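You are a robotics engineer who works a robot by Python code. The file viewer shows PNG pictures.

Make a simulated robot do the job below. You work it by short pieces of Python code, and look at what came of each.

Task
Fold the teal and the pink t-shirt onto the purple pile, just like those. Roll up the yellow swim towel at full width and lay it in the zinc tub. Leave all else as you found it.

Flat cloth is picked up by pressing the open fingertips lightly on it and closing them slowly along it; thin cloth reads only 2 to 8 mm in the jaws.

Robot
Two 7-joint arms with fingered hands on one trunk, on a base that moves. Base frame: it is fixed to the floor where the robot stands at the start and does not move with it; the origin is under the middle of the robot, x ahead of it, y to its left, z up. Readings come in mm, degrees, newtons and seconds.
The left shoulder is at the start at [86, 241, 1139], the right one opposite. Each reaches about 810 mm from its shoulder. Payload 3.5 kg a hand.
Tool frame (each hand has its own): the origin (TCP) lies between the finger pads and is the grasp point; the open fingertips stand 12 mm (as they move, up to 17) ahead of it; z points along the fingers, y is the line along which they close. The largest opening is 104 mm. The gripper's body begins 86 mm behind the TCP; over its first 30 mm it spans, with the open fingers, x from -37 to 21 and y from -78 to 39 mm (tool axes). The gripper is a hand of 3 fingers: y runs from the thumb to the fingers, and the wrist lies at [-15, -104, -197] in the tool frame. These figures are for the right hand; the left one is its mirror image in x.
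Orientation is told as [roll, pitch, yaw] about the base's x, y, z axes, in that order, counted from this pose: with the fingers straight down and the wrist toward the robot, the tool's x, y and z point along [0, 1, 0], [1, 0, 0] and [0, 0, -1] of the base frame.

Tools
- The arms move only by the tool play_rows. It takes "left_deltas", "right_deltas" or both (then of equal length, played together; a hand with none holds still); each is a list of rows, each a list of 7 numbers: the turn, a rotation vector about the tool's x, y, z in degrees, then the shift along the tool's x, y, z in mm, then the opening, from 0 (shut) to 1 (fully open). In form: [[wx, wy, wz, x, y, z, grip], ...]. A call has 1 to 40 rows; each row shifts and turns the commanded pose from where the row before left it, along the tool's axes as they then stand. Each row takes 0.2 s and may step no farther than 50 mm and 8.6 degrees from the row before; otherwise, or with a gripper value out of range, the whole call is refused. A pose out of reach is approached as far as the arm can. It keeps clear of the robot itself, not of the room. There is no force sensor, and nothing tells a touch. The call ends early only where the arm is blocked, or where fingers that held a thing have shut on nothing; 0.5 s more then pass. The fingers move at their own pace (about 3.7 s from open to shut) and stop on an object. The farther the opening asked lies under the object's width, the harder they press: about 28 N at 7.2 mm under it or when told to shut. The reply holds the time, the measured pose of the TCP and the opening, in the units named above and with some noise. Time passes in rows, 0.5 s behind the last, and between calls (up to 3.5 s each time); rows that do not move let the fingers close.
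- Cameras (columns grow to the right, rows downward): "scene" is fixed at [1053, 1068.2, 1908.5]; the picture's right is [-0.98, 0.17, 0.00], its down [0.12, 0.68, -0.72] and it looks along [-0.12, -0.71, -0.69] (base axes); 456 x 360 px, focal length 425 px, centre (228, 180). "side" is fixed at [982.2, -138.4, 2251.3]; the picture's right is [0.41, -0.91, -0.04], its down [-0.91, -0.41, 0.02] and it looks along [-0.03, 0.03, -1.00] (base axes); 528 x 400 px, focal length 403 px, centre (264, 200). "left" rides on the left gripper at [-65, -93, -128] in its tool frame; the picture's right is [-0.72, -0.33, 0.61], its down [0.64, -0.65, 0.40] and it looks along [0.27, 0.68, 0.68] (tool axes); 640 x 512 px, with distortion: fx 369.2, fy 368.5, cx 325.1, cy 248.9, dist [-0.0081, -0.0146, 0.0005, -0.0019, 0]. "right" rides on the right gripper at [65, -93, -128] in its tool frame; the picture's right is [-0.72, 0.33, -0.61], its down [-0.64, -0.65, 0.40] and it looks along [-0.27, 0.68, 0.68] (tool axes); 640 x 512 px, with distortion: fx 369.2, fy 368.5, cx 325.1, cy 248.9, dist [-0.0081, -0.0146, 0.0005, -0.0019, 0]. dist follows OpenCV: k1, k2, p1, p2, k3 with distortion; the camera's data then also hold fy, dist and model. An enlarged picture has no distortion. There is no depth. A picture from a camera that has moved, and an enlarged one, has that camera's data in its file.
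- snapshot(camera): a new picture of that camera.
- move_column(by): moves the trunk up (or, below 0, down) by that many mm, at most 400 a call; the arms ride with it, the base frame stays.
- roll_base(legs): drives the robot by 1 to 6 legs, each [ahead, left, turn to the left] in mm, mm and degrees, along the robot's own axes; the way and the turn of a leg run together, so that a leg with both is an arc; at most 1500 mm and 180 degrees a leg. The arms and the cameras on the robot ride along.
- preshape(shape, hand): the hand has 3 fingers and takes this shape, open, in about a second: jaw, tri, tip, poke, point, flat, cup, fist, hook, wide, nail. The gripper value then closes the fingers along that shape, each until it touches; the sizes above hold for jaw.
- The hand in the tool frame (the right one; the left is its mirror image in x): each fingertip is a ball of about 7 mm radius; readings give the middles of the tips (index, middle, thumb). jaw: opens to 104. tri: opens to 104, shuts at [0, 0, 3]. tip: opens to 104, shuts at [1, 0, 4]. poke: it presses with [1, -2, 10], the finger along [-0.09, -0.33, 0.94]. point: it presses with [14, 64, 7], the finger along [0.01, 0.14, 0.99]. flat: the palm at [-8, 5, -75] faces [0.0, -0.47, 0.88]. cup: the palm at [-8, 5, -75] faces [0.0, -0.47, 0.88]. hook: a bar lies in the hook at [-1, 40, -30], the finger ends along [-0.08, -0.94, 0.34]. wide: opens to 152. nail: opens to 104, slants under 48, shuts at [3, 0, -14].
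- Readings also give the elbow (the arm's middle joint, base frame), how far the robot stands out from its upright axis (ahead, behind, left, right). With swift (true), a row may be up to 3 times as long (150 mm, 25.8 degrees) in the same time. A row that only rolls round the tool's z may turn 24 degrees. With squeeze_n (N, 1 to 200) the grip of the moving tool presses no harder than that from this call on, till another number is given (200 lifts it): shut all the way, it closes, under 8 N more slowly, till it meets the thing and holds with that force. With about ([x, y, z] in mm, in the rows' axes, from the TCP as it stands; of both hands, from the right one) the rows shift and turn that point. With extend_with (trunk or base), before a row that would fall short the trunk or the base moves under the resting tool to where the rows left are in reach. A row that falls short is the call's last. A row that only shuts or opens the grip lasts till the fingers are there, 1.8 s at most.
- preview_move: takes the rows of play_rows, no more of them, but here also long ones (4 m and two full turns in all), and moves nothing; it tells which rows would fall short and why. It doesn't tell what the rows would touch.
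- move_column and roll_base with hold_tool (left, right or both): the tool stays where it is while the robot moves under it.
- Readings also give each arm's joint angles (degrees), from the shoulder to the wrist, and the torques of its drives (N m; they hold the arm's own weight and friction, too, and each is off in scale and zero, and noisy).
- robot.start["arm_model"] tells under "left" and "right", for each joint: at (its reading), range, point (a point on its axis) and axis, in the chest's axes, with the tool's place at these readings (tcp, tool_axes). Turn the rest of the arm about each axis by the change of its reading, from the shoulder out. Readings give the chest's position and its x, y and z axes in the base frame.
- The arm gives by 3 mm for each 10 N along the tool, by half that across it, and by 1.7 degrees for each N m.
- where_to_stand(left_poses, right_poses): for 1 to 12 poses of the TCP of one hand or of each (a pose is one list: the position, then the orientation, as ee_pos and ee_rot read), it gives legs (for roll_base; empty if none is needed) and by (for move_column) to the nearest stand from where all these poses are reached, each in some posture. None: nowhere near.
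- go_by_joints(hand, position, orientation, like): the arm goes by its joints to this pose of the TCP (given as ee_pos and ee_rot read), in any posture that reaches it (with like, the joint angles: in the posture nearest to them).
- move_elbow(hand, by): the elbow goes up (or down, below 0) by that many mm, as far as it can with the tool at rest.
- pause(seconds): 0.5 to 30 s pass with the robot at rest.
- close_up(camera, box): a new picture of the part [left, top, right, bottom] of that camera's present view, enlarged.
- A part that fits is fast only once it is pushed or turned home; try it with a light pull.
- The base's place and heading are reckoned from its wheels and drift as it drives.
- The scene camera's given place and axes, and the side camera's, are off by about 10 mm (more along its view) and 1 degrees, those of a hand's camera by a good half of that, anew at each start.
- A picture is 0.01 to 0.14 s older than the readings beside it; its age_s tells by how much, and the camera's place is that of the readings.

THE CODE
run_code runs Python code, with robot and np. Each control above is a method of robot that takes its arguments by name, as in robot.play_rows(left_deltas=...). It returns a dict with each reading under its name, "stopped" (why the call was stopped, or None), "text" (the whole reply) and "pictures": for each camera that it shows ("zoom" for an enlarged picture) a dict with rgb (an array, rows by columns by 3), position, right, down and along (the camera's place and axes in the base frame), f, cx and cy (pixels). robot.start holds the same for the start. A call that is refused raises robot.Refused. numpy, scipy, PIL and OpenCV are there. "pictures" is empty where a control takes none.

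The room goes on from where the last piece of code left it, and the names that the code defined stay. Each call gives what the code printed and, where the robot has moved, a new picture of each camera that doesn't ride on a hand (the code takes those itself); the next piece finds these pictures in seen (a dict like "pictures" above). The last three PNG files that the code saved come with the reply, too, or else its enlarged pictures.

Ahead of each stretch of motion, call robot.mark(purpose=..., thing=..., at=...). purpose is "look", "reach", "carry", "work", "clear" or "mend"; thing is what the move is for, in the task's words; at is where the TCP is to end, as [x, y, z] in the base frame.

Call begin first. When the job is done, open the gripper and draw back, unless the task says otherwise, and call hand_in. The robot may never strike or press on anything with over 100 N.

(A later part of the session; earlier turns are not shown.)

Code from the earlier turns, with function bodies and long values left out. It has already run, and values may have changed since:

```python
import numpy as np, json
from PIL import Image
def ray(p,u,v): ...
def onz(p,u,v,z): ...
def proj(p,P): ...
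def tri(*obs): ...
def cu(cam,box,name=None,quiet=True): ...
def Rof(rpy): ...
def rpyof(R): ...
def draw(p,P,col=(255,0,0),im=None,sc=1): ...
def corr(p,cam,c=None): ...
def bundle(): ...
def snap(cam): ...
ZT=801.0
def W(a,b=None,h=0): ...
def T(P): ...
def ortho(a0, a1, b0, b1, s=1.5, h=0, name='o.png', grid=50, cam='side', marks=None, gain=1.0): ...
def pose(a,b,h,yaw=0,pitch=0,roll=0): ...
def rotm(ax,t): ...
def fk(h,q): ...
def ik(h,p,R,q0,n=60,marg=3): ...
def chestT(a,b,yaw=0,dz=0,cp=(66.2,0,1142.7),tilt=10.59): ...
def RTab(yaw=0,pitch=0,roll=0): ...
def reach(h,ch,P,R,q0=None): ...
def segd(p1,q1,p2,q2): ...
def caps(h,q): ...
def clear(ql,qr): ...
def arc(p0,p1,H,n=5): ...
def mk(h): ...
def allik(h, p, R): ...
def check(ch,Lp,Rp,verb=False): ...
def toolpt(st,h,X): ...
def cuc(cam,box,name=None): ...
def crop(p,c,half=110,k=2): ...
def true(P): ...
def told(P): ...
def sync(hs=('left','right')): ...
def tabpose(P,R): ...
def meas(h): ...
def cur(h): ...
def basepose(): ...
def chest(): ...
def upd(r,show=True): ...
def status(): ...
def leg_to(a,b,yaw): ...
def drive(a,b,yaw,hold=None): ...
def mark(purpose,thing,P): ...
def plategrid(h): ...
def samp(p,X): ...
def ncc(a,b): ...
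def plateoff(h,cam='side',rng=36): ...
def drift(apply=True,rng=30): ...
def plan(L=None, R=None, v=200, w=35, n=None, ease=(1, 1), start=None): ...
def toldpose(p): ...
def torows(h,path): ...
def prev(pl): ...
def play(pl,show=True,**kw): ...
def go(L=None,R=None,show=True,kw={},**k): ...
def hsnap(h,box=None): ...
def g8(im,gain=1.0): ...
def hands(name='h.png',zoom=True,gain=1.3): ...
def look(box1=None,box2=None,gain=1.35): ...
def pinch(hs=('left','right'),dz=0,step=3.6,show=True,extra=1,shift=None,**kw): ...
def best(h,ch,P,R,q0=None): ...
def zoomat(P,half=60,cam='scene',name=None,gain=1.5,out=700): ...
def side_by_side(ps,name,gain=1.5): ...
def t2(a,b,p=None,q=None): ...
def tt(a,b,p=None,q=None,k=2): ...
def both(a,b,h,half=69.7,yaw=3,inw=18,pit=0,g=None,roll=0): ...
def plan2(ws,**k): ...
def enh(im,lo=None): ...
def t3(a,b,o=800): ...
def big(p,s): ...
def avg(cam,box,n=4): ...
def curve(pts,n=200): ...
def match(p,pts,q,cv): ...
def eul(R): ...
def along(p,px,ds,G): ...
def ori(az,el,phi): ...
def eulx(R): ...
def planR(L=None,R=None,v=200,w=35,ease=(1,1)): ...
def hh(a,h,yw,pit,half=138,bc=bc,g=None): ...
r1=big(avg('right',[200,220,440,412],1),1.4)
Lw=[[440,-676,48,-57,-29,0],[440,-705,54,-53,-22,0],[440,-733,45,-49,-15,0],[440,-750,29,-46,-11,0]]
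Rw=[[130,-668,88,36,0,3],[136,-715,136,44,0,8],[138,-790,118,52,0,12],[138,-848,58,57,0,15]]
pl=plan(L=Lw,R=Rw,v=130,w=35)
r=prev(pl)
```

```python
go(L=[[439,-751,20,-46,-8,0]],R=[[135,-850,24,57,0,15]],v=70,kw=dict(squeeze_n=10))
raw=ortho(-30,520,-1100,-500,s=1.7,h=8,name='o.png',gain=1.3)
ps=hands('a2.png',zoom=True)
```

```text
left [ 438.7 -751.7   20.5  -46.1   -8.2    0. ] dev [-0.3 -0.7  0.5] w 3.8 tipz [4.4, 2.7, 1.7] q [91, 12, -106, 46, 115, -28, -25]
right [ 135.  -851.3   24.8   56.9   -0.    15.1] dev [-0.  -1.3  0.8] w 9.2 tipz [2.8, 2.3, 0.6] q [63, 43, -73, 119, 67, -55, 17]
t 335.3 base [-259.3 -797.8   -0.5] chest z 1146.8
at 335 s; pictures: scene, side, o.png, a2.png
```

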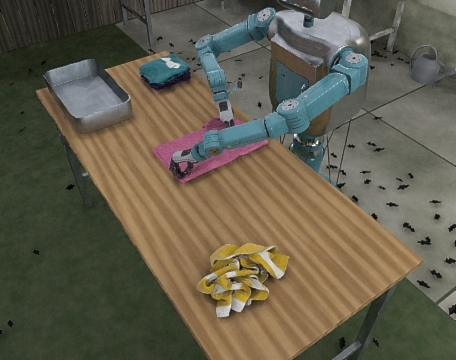

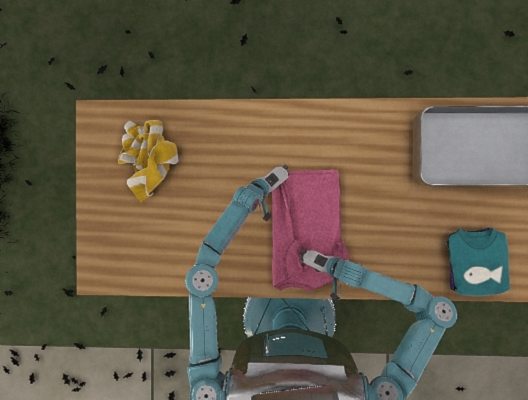

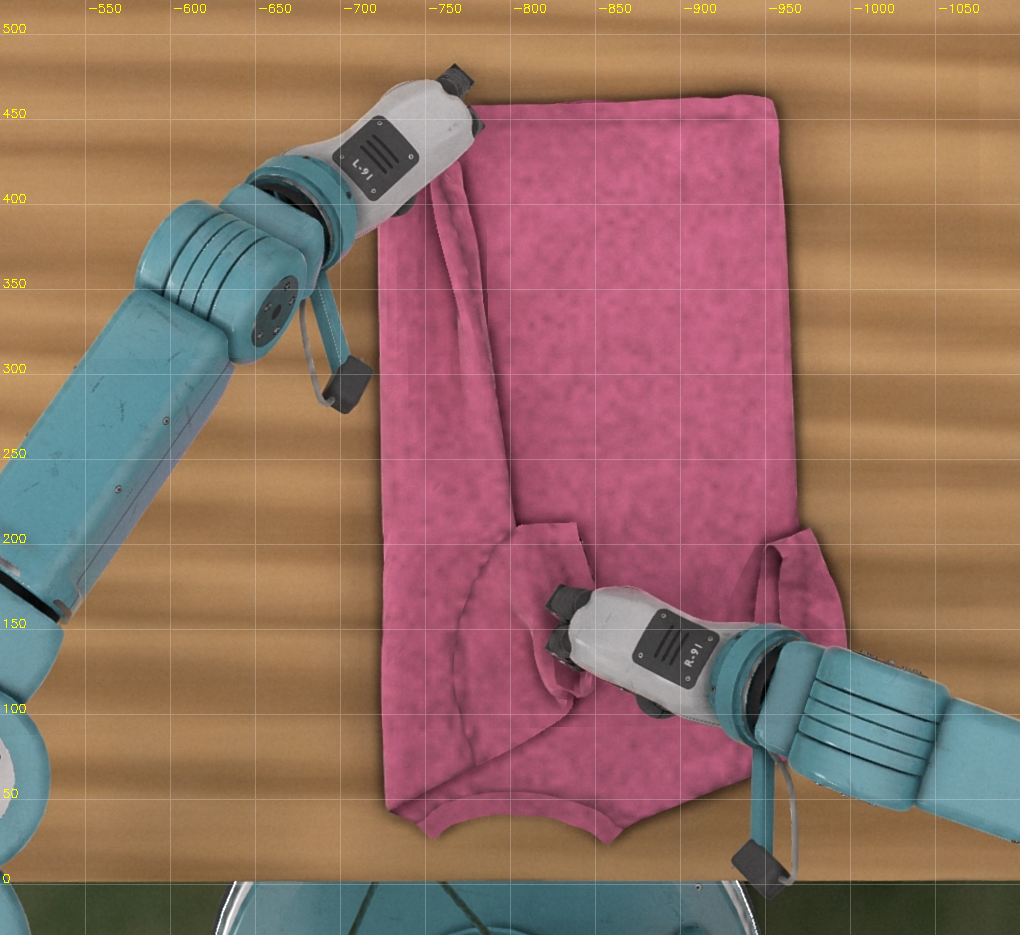

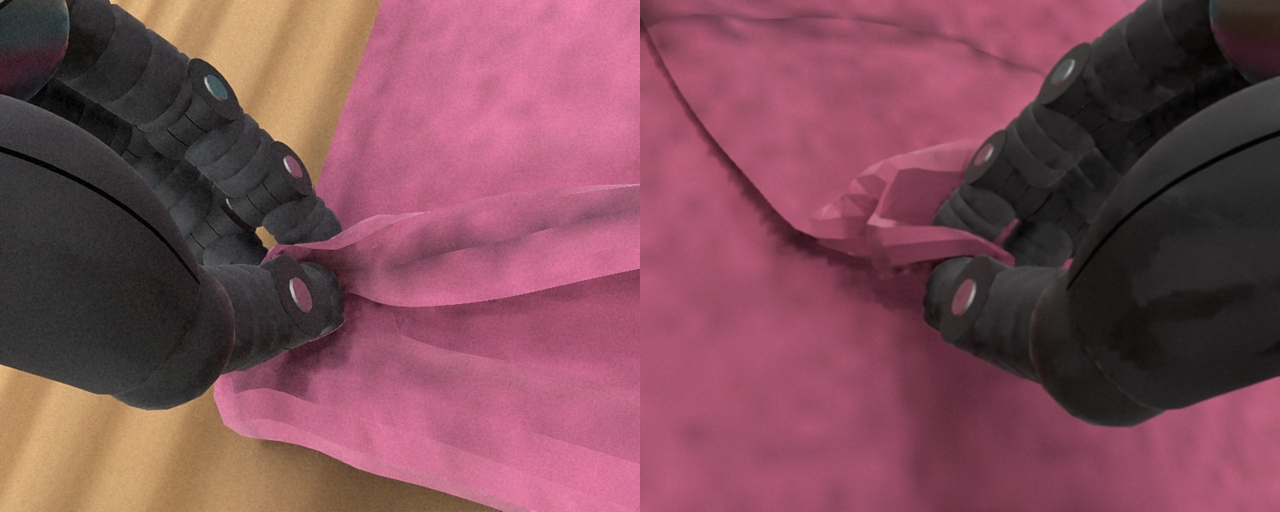

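```python
Lw=[[439,-754,21,-46,-8,0,0],[445,-762,21.5,-46,-8,0,.2],[436,-790,21.5,-50,-8,0,.24],[420,-812,45,-50,-8,0,.3],[330,-850,110,-45,-8,0,.3]]
Rw=[[134,-868,25,57,0,15,0],[134,-869,26,57,0,15,.2],[140,-880,55,57,0,12,.26],[190,-905,90,55,-3,6,.3],[300,-985,110,52,-8,0,.3]]
print(check(chest(),[np.array(x[:6],float) for x in Lw],[np.array(x[:6],float) for x in Rw],True))
pl=plan(L=Lw[:4],R=Rw[:4],v=100); r=prev(pl)
if 'every row' in r['text']:
    mark('clear','pink t-shirt',[420,-812,45]); play(pl,squeeze_n=10)
    raw=ortho(-30,520,-1100,-500,s=1.7,h=8,name='o.png',gain=1.3)
    ps=look(None,[150,95,290,205]); ps=hands('h.png',zoom=False)
```

```text
[ 71.   7. -49.  45.  62. -50. -26.] 30 0 [ 68.  47. -79. 120.  70. -50.  16.] 65 0 clr 180
[ 72.   3. -42.  40.  58. -51. -30.] 26 0 [ 68.  48. -79. 120.  70. -50.  16.] 65 0 clr 179
[ 72.  -0. -41.  37.  59. -52. -33.] 23 0 [ 65.  48. -69. 123.  70. -58.  16.] 57 0 clr 164
[ 70.   0. -41.  48.  52. -56. -24.] 23 0 [ 65.  49. -60. 120.  71. -62.  10.] 53 0 clr 128
[ 71.  11. -57.  86.  45. -67.  16.] 34 0 [ 63.  48. -48. 100.  78. -62. -14.] 53 0 clr 81
(0, 22, 81, 37, 123)
rows 12 every row is in reach
left fingertips at the last pose, as now bent (base frame): [[1026.0, -156.0, 843.0], [1032.0, -139.0, 844.0], [1017.0, -144.0, 844.0]]
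right fingertips at the last pose, as now bent (base frame): [[852.0, -320.0, 890.0], [868.0, -323.0, 889.0], [854.0, -336.0, 890.0]]
left [ 419.3 -812.8   45.   -50.    -8.1    0. ] dev [-0.7 -0.8  0. ] w 32.1 tipz [4.2, 4.4, 2.4] q [95, 8, -109, 49, 113, -28, -18]
right [ 190.1 -906.5   91.1   54.8   -3.2    5.9] dev [ 0.1 -1.5  1.1] w 28.6 tipz [4.3, 2.6, 3.5] q [71, 51, -68, 121, 72, -57, 12]
t 338.3 base [-259.3 -797.8   -0.5] chest z 1146.9
at 338 s; pictures: scene, side, o.png, a2.png, h.png
```

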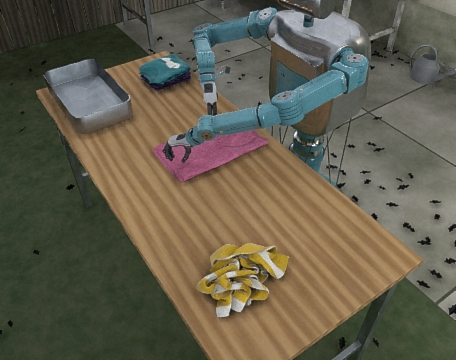

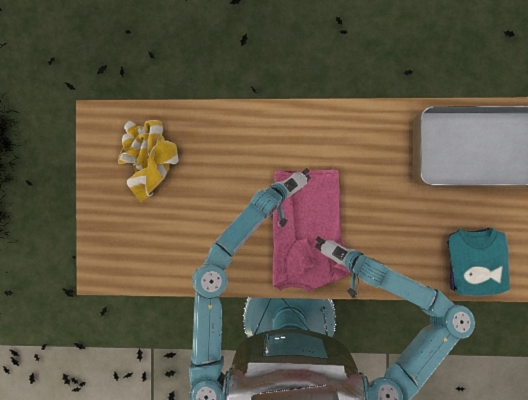

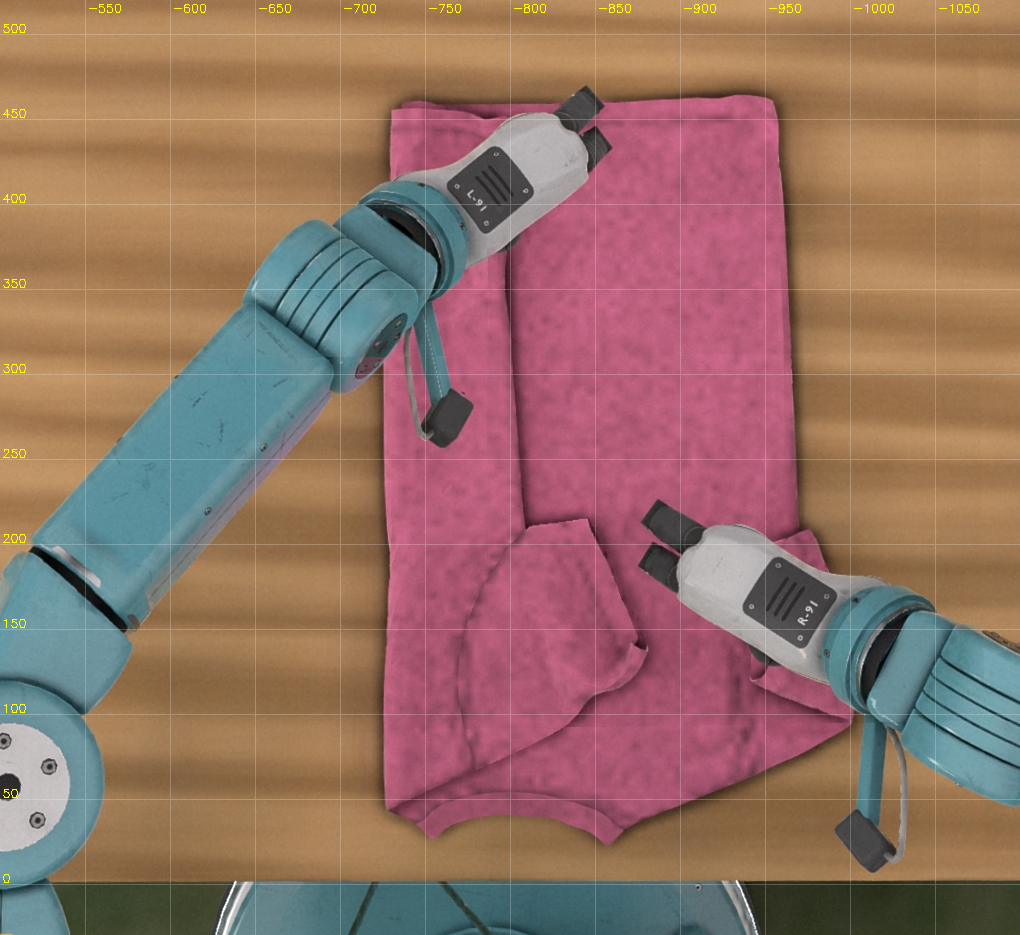

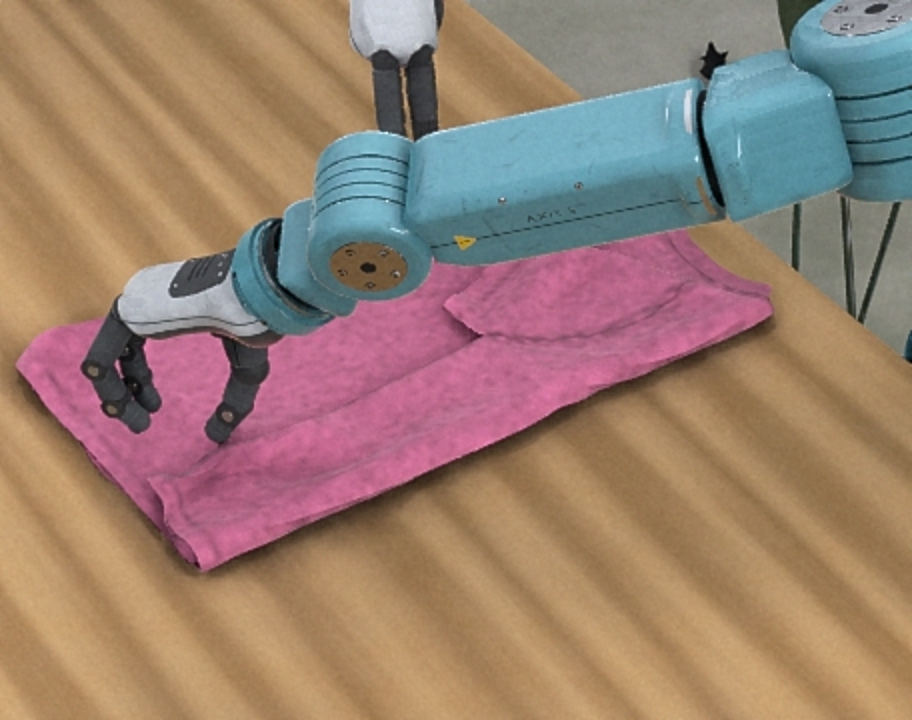

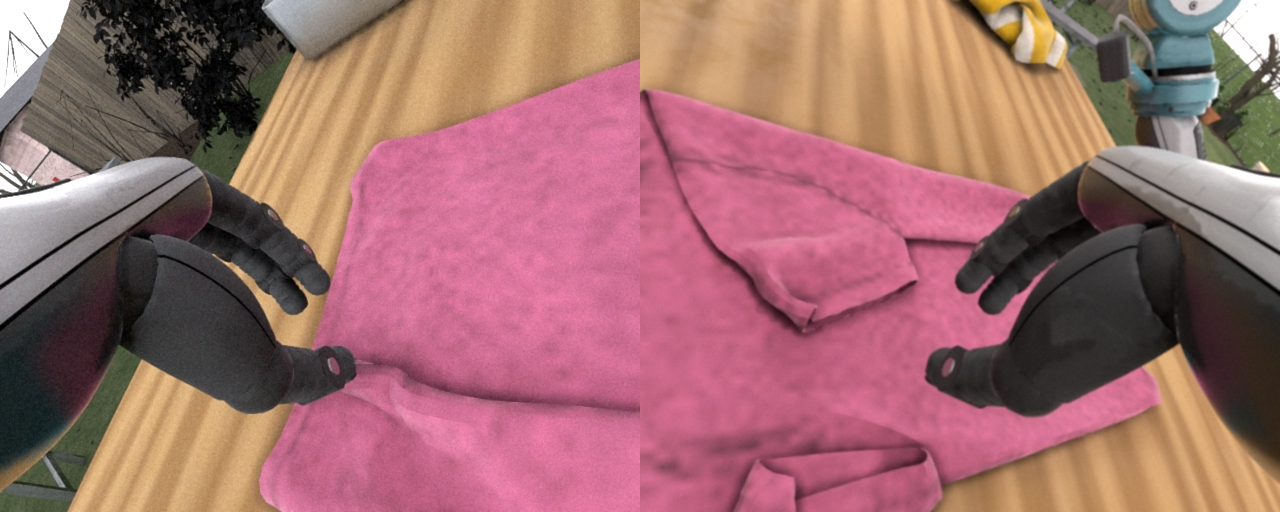

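```python
Lw=[[330,-830,100,-45,-8,0,.3],[200,-890,85,-38,-4,0,.3],[128,-940,52,-32,0,0,.3]]
Rw=[[280,-985,100,55,-3,3,.32],[390,-975,70,55,0,0,.33],[430,-950,32,55,0,0,.33]]
print(check(chest(),[np.array(x[:6],float) for x in Lw],[np.array(x[:6],float) for x in Rw],True))
pl=plan(L=Lw,R=Rw,v=190); r=prev(pl)
z0=zoomat([150,-960,15],85,'side',out=768); r0=avg('right',[20,400,200,512],2)
```

```text
[ 73.  16. -63.  88.  49. -63.  18.] 39 0 [ 64.  47. -49.  99.  81. -68. -15.] 47 0 clr 105
[ 72.  10. -75. 108.  33. -81.  51.] 33 0 [ 69.  22. -39.  62.  67. -75. -36.] 40 0 clr 107
[ 72.  -2. -85. 106.  29. -90.  69.] 21 0 [ 73.   3. -12.  33.  41. -73. -55.] 26 0 clr 51
(0, 21, 50, 33, 108)
rows 12 every row is in reach
left fingertips at the last pose, as now bent (base frame): [[837.0, -398.0, 849.0], [838.0, -381.0, 849.0], [793.0, -387.0, 850.0]]
right fingertips at the last pose, as now bent (base frame): [[1089.0, -242.0, 830.0], [1105.0, -246.0, 830.0], [1088.0, -289.0, 831.0]]
at 338 s; pictures: scene, side, 848_zoom.png, 849_zoom.png, 850_zoom.png
```

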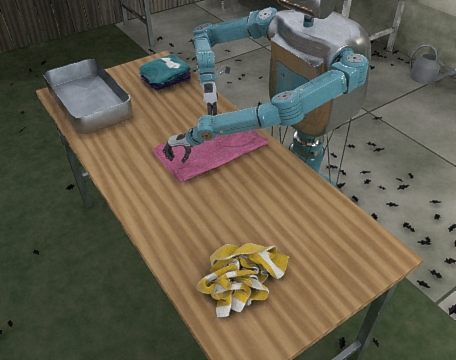

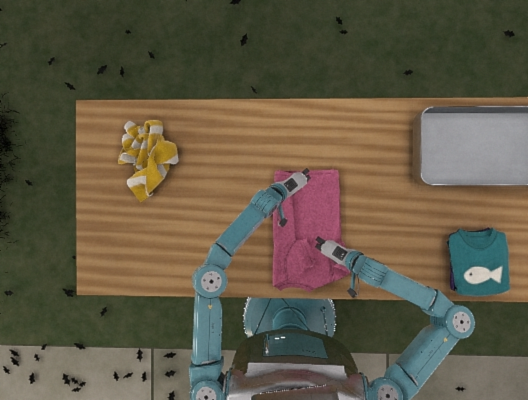

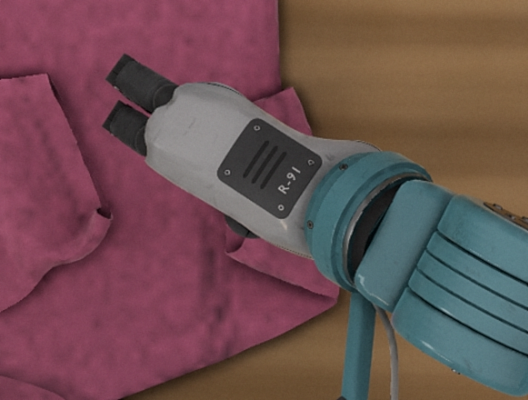

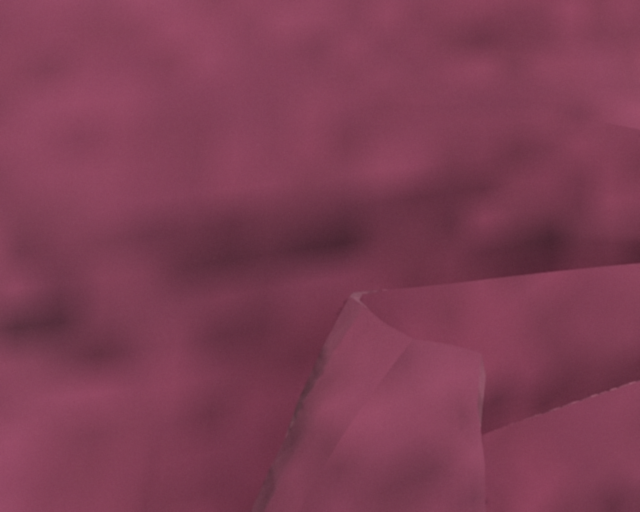

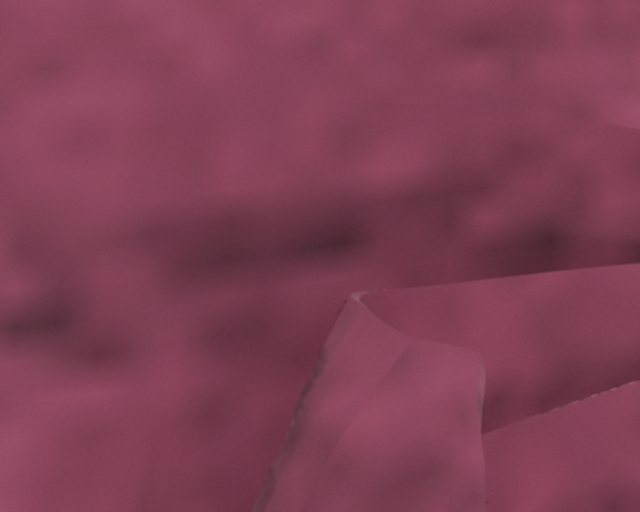

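```python
mark('reach','pink t-shirt right cuff and hem corner',[128,-940,52]); play(pl,squeeze_n=10)
l1=big(avg('left',[220,200,540,456],2),1.4); r1=big(avg('right',[120,200,440,456],2),1.4)
Image.fromarray(np.hstack([enh(g8(l1['rgb'],1.3)),enh(g8(r1['rgb'],1.3))])).save('a1.png'); print(l1['rgb'].shape)
raw=ortho(-30,520,-1100,-600,s=1.7,h=8,name='o.png',gain=1.3)
```

```text
left [ 127.1 -940.6   52.   -32.    -0.1    0. ] dev [-0.9 -0.6  0. ] w 32.1 tipz [4.2, 4.4, 2.4] q [99, -5, -106, 106, 45, -73, 92]
right [ 430.1 -951.    32.7   55.    -0.2    0.2] dev [ 0.1 -1.   0.7] w 31.8 tipz [4.5, 4.6, 3.3] q [82, 15, -65, 34, 91, -59, -48]
t 341.1 base [-259.3 -797.8   -0.5] chest z 1146.2
(717, 896, 3)
at 341 s; pictures: scene, side, a1.png, o.png
```

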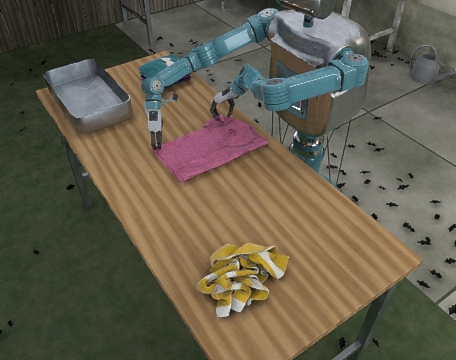

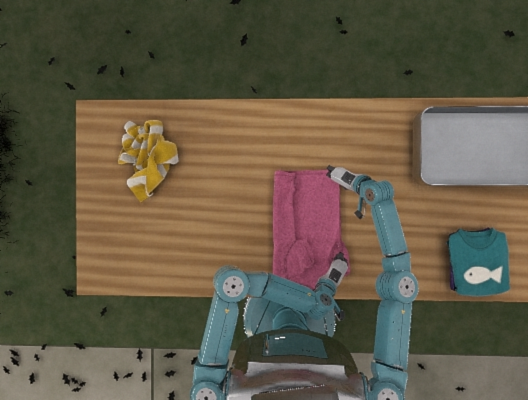

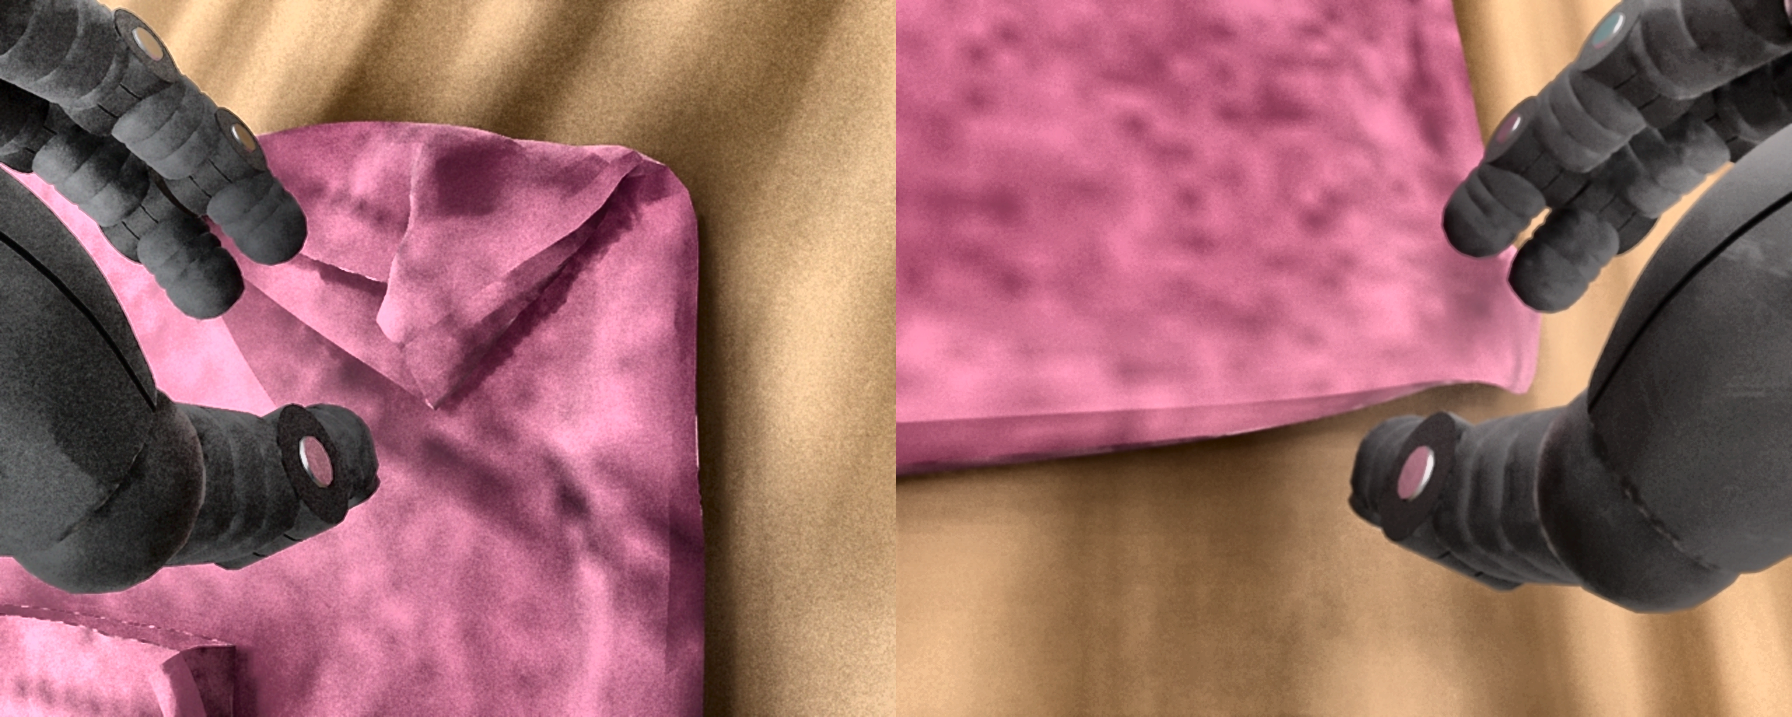

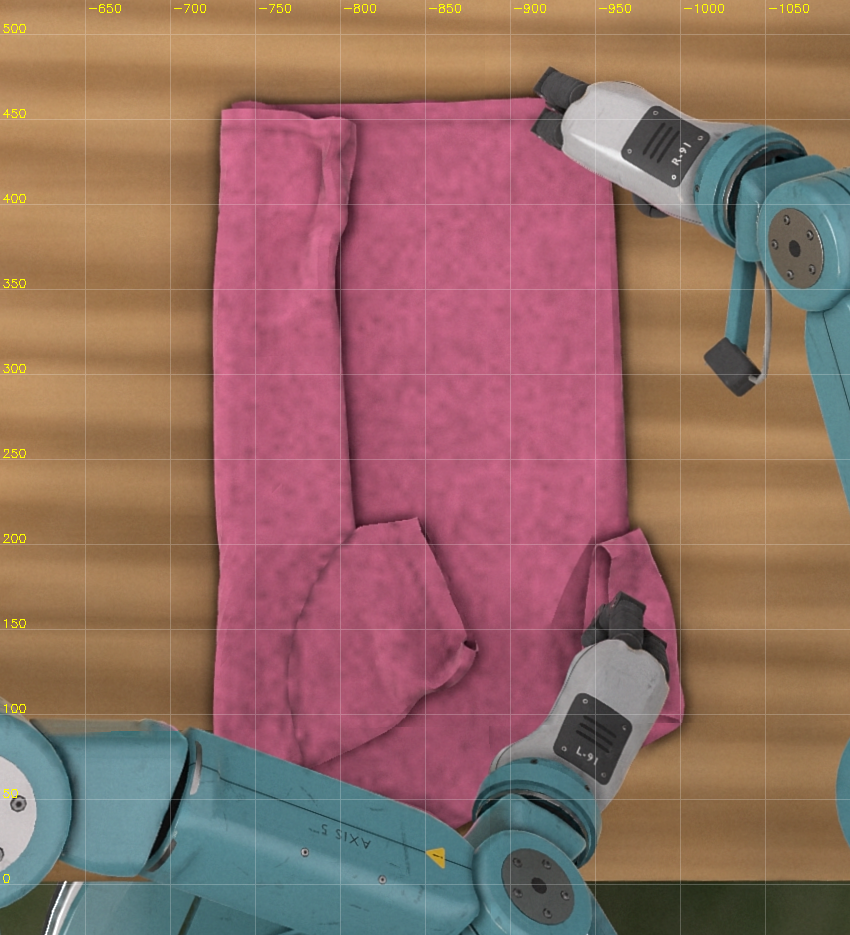

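```python
for a,b in (((437,408),(355,293)),((378,320),(482,355)),((386,283),(484,432)),((405,345),(410,340))):
    X,r_=tri((l1,*a),(r0,*b)); print(a,T(X).round(1),r_)
for px in ((640,155),(530,260),(420,145)): print(px,[T(onz(l1,*px,ZT+h)).round() for h in (8,14,20)])
for px in ((626,392),(580,380),(400,420),(0,475),(645,320)): print(px,[T(onz(r1,*px,ZT+h)).round() for h in (2,8)])
```

```text
(437, 408) [ 121.1 -941.7    9.9] [0.2, 0.2]
(378, 320) [ 134.4 -951.9   20.7] [0.4, 0.4]
(386, 283) [ 134.1 -959.6   23.5] [1.1, 1.1]
(405, 345) [ 125.8 -949.3   21.1] [0.2, 0.2]
(640, 155) [array([  105., -1001.,     8.]), array([ 102., -999.,   14.]), array([  98., -997.,   20.])]
(530, 260) [array([ 117., -975.,    8.]), array([ 113., -974.,   14.]), array([ 110., -973.,   20.])]
(420, 145) [array([ 154., -990.,    8.]), array([ 149., -989.,   14.]), array([ 144., -987.,   20.])]
(626, 392) [array([ 466., -953.,    2.]), array([ 461., -955.,    8.])]
(580, 380) [array([ 455., -951.,    2.]), array([ 450., -952.,    8.])]
(400, 420) [array([ 414., -958.,    2.]), array([ 411., -959.,    8.])]
(0, 475) [array([ 354., -964.,    2.]), array([ 353., -965.,    8.])]
(645, 320) [array([ 475., -938.,    2.]), array([ 469., -940.,    8.])]
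at 341 s; pictures: none, as the robot has not moved
```

```python
go(L=[[123,-958,16.8,-26,0,0,.3]],R=[[433,-948,10.3,55,0,0,.33]],v=70,kw=dict(squeeze_n=10),show=False)
pinch(shift={'left':[0,-2,0],'right':[1,1,0]},extra=1,squeeze_n=10)
ps=hands('a2.png',zoom=True)
```

```text
left [ 121.8 -960.7   16.3  -26.1    0.1   -0. ] dev [-1.2 -0.7 -0.5] w 7.1 tipz [3.1, 3.4, 1.2] q [74, -7, -94, 99, 27, -87, 80]
right [ 433.4 -947.9   12.3   55.    -0.2    0.1] dev [-0.6 -0.9  2. ] w 3.9 tipz [3.8, 2.5, 1.9] q [82, 10, -64, 23, 92, -58, -55]
t 347.1 base [-259.3 -797.8   -0.5] chest z 1146.7
at 347 s; pictures: scene, side, a2.png
```

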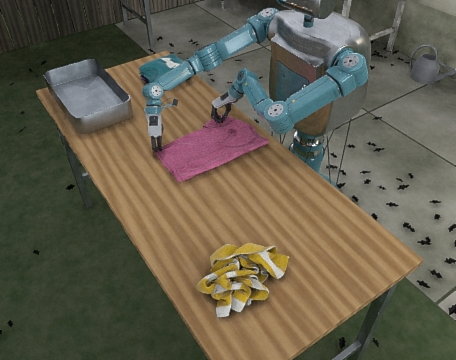

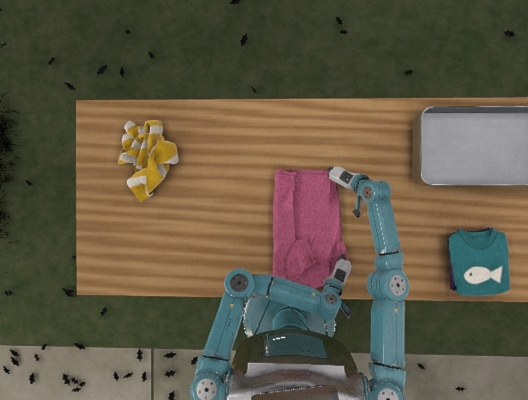

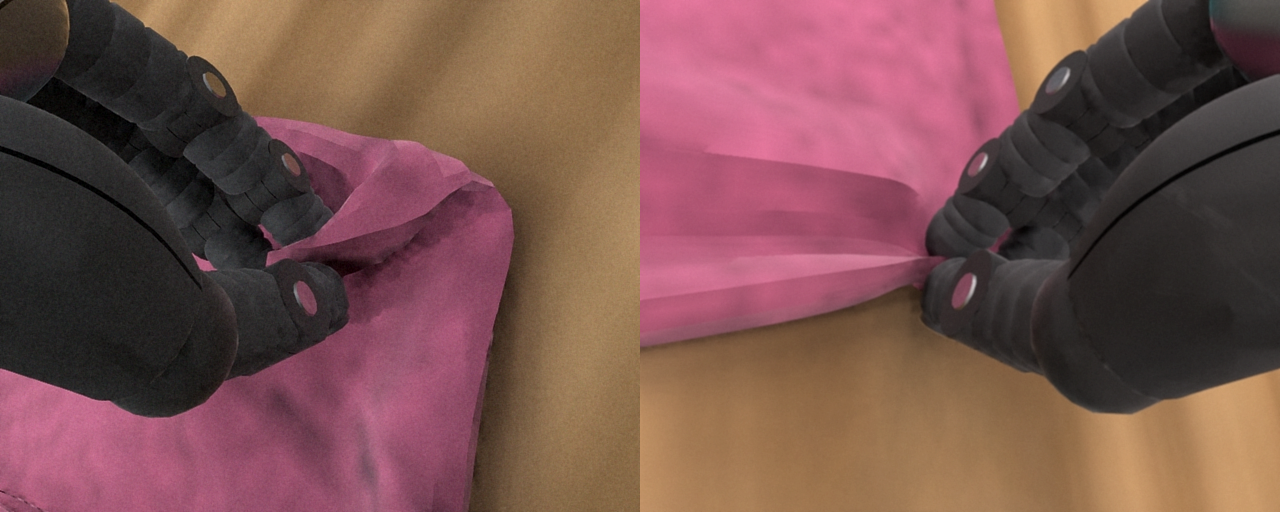

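```python
Lw=[[128,-950,80,-33,0,-3],[134,-900,120,-42,0,-8],[136,-835,104,-51,0,-12],[136,-788,56,-56,0,-15]]
Rw=[[434,-940,30,55,0,0],[434,-914,40,53,-2,0],[434,-890,35,51,-4,0],[434,-876,27,50,-5,0]]
pl=plan(L=Lw,R=Rw,v=125,w=35); r=prev(pl)
if 'every row' in r['text']:
    mark('work','pink t-shirt: fold right side',[136,-788,56]); play(pl,squeeze_n=10)
    raw=ortho(-30,520,-1050,-600,s=1.7,h=8,name='o.png',gain=1.3)
    ps=hands('a2.png',zoom=True)
```

```text
rows 13 every row is in reach
left fingertips at the last pose, as now bent (base frame): [[759.0, -260.0, 856.0], [768.0, -246.0, 851.0], [750.0, -247.0, 856.0]]
right fingertips at the last pose, as now bent (base frame): [[1058.0, -189.0, 825.0], [1075.0, -192.0, 826.0], [1060.0, -202.0, 826.0]]
left [ 135.4 -788.2   55.7  -55.8    0.1  -15. ] dev [-0.6 -0.2 -0.3] w 7.1 tipz [2.3, 3.4, 0.7] q [73, 38, -79, 121, 64, -56, 30]
right [ 433.8 -876.6   27.8   50.2   -5.1   -0.2] dev [-0.2 -0.6  0.8] w 3.8 tipz [3.8, 2.5, 1.9] q [79, 12, -66, 41, 84, -49, -33]
t 350.2 base [-259.3 -797.8   -0.5] chest z 1146.9
at 350 s; pictures: scene, side, o.png, a2.png
```

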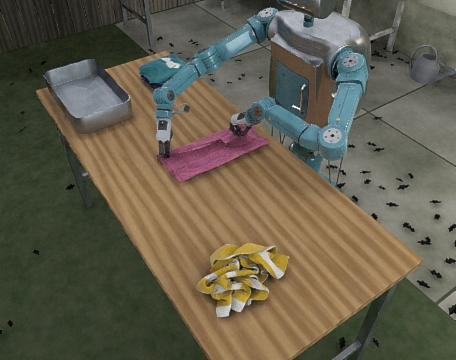

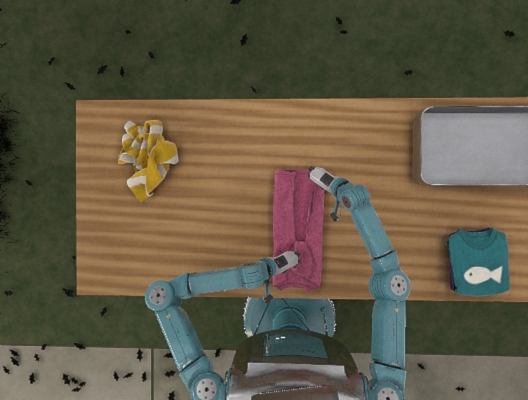

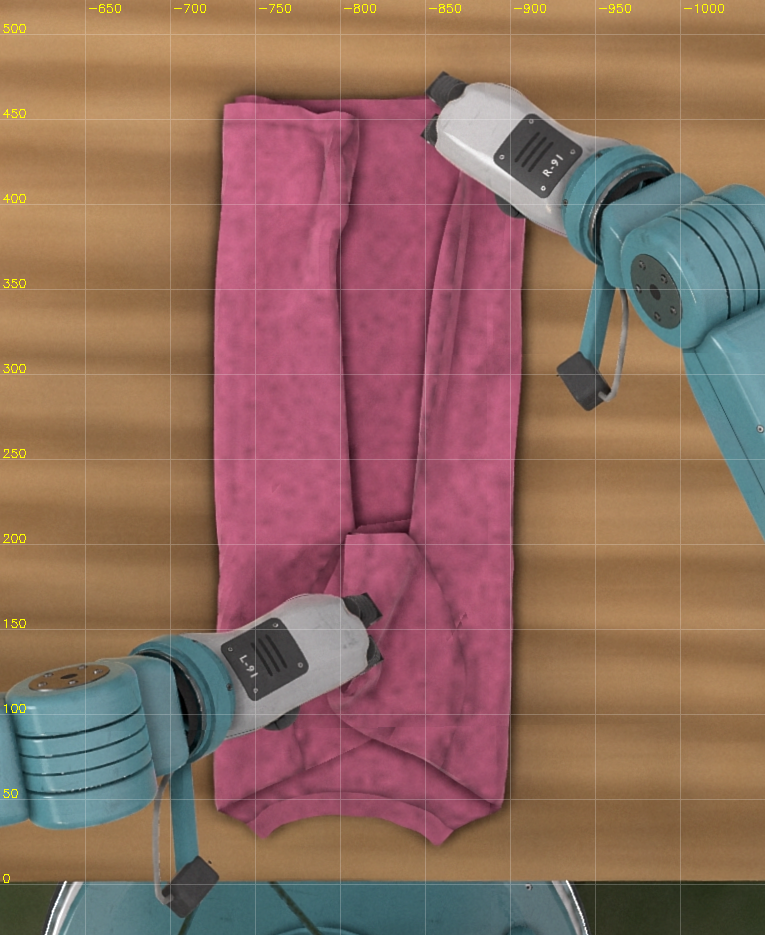

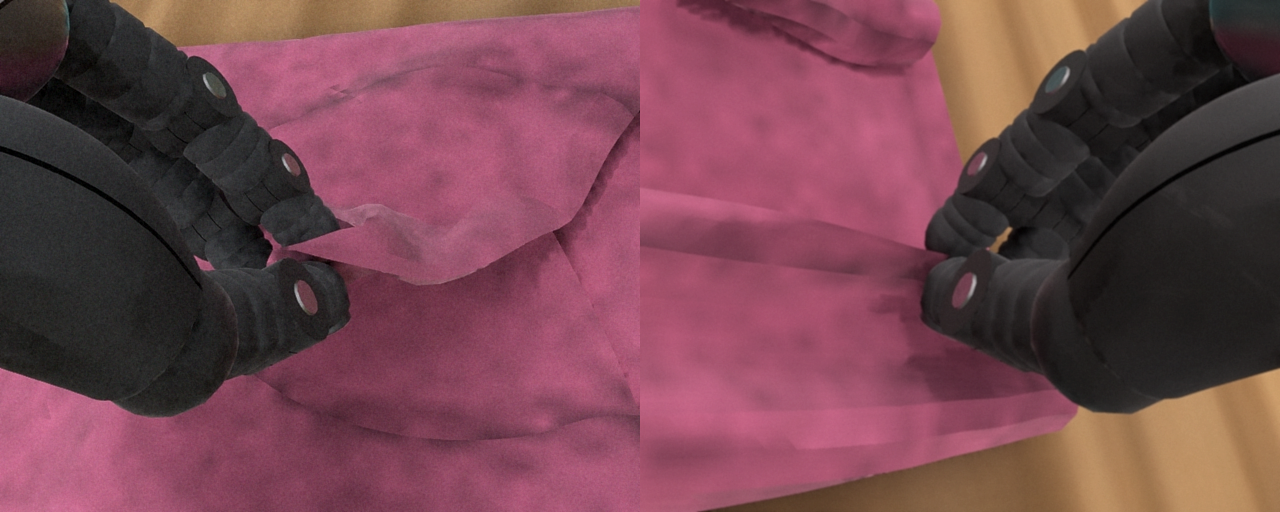

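```python
Lw=[[133,-763,31,-57,0,-15,0],[133,-762,32,-57,0,-15,.2],[137,-752,58,-55,0,-12,.26],[250,-735,90,-35,-3,-4,.33],[430,-742,60,-18,0,0,.36]]
Rw=[[434,-862,21,50,-6,0,0],[440,-854,21.5,50,-6,0,.2],[436,-838,23,50,-6,0,.24],[428,-860,55,38,-5,0,.33],[430,-890,60,18,0,0,.36]]
print(check(chest(),[np.array(x[:6],float) for x in Lw],[np.array(x[:6],float) for x in Rw],True))
pl=plan(L=Lw,R=Rw,v=170); r=prev(pl)
if 'every row' in r['text']:
    mark('clear','pink t-shirt',[430,-742,60]); play(pl,squeeze_n=10)
    raw=ortho(-30,520,-1050,-600,s=1.7,h=8,name='o.png',gain=1.3)
    ps=look(None,[150,95,290,205]); ps=hands('h.png',zoom=False)
```

```text
[ 68.  43. -79. 120.  65. -53.  23.] 62 0 [ 70.   2. -32.  40.  53. -59. -39.] 25 0 clr 174
[ 69.  43. -79. 120.  65. -53.  23.] 62 0 [ 72.  -2. -25.  34.  49. -59. -43.] 21 0 clr 173
[ 72.  45. -78. 125.  63. -56.  28.] 59 0 [ 71.  -3. -25.  35.  46. -59. -40.] 20 0 clr 164
[ 68.  36. -63. 115.  49. -71.  36.] 44 0 [ 65.   1. -26.  57.  35. -67. -18.] 24 0 clr 103
[ 71.   6. -47.  59.  32. -68.  19.] 29 0 [ 63.  -2. -20.  60.  15. -74.   2.] 21 0 clr 32
(0, 19, 31, 33, 124)
rows 17 every row is in reach
left fingertips at the last pose, as now bent (base frame): [[1009.0, -85.0, 858.0], [1007.0, -68.0, 858.0], [994.0, -82.0, 860.0]]
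right fingertips at the last pose, as now bent (base frame): [[1066.0, -202.0, 858.0], [1078.0, -214.0, 859.0], [1060.0, -214.0, 860.0]]
left [ 429.2 -742.9   59.5  -17.9    0.1    0. ] dev [-0.8 -0.9 -0.5] w 37.5 tipz [3.7, 3.8, 3.3] q [84, 13, -76, 59, 52, -58, 32]
right [ 429.8 -890.8   60.9   18.1    0.1    0.2] dev [-0.2 -0.8  0.9] w 35.8 tipz [3.4, 4.1, 3.7] q [85, 17, -78, 60, 57, -56, 29]
t 354.1 base [-259.3 -797.8   -0.5] chest z 1146.8
at 354 s; pictures: scene, side, o.png, a2.png, h.png
```

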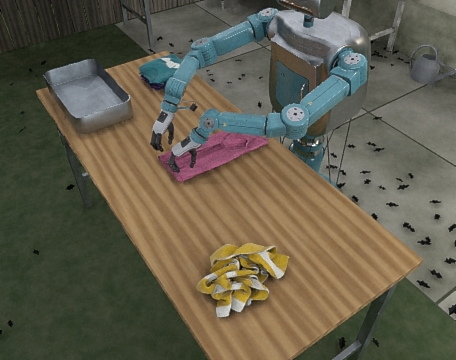

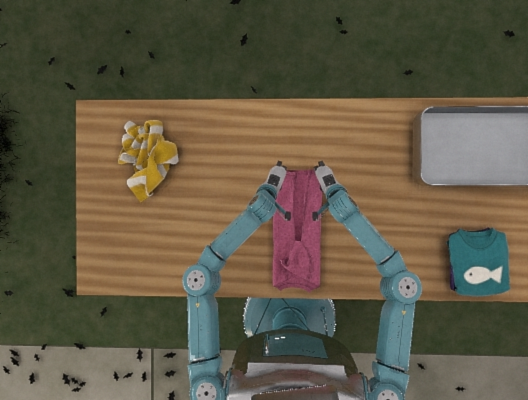

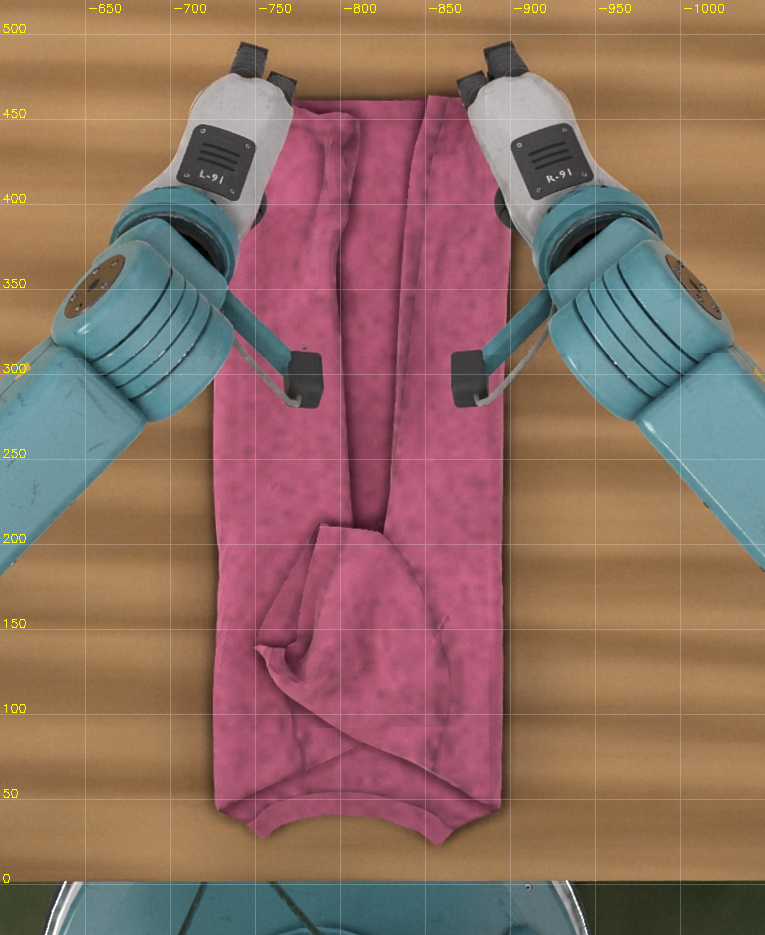

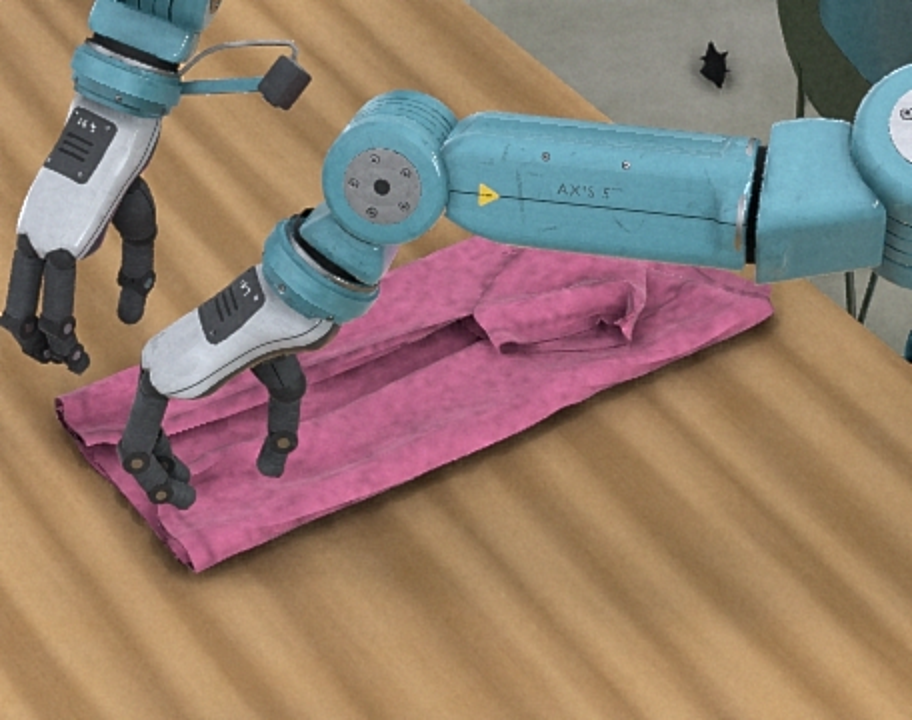

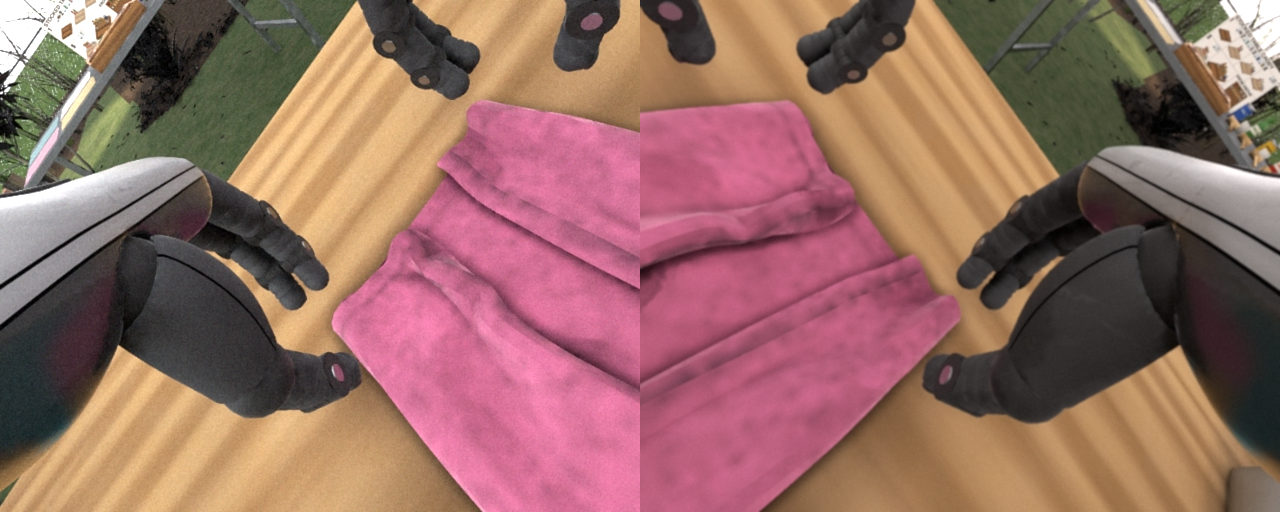

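```python
pl_,pr_=ps['left'],ps['right']
for p,pxs in ((pl_,[(333,322),(345,300),(385,255),(483,512),(475,102)]),(pr_,[(320,312),(312,296),(280,260),(125,512),(152,102)])):
    print([T(onz(p,*px,ZT+7)).round()[:2].tolist() for px in pxs])
```

```text
[[466.0, -735.0], [469.0, -750.0], [465.0, -788.0], [346.0, -725.0], [479.0, -902.0]]
[[476.0, -898.0], [478.0, -887.0], [474.0, -856.0], [340.0, -900.0], [467.0, -733.0]]
at 354 s; pictures: none, as the robot has not moved
```

```python
l1=big(avg('left',[310,80,590,360],2),1.5); r1=big(avg('right',[70,80,350,360],2),1.5)
Image.fromarray(np.hstack([enh(g8(l1['rgb'],1.3)),enh(g8(r1['rgb'],1.3))])).save('a1.png'); print(l1['rgb'].shape)
for a,b in (((333,322),(152,102)),((475,102),(318,303)),((438,162),(275,256))):
    X,r_=tri((pl_,*a),(pr_,*b)); print(T(X).round(1),r_)
```

```text
(768, 960, 3)
[ 462.7 -735.8   11.6] [0.2, 0.2]
[ 463.2 -889.4   24.8] [0.1, 0.1]
[ 467.2 -852.3   14.7] [0.4, 0.4]
at 354 s; pictures: a1.png
```

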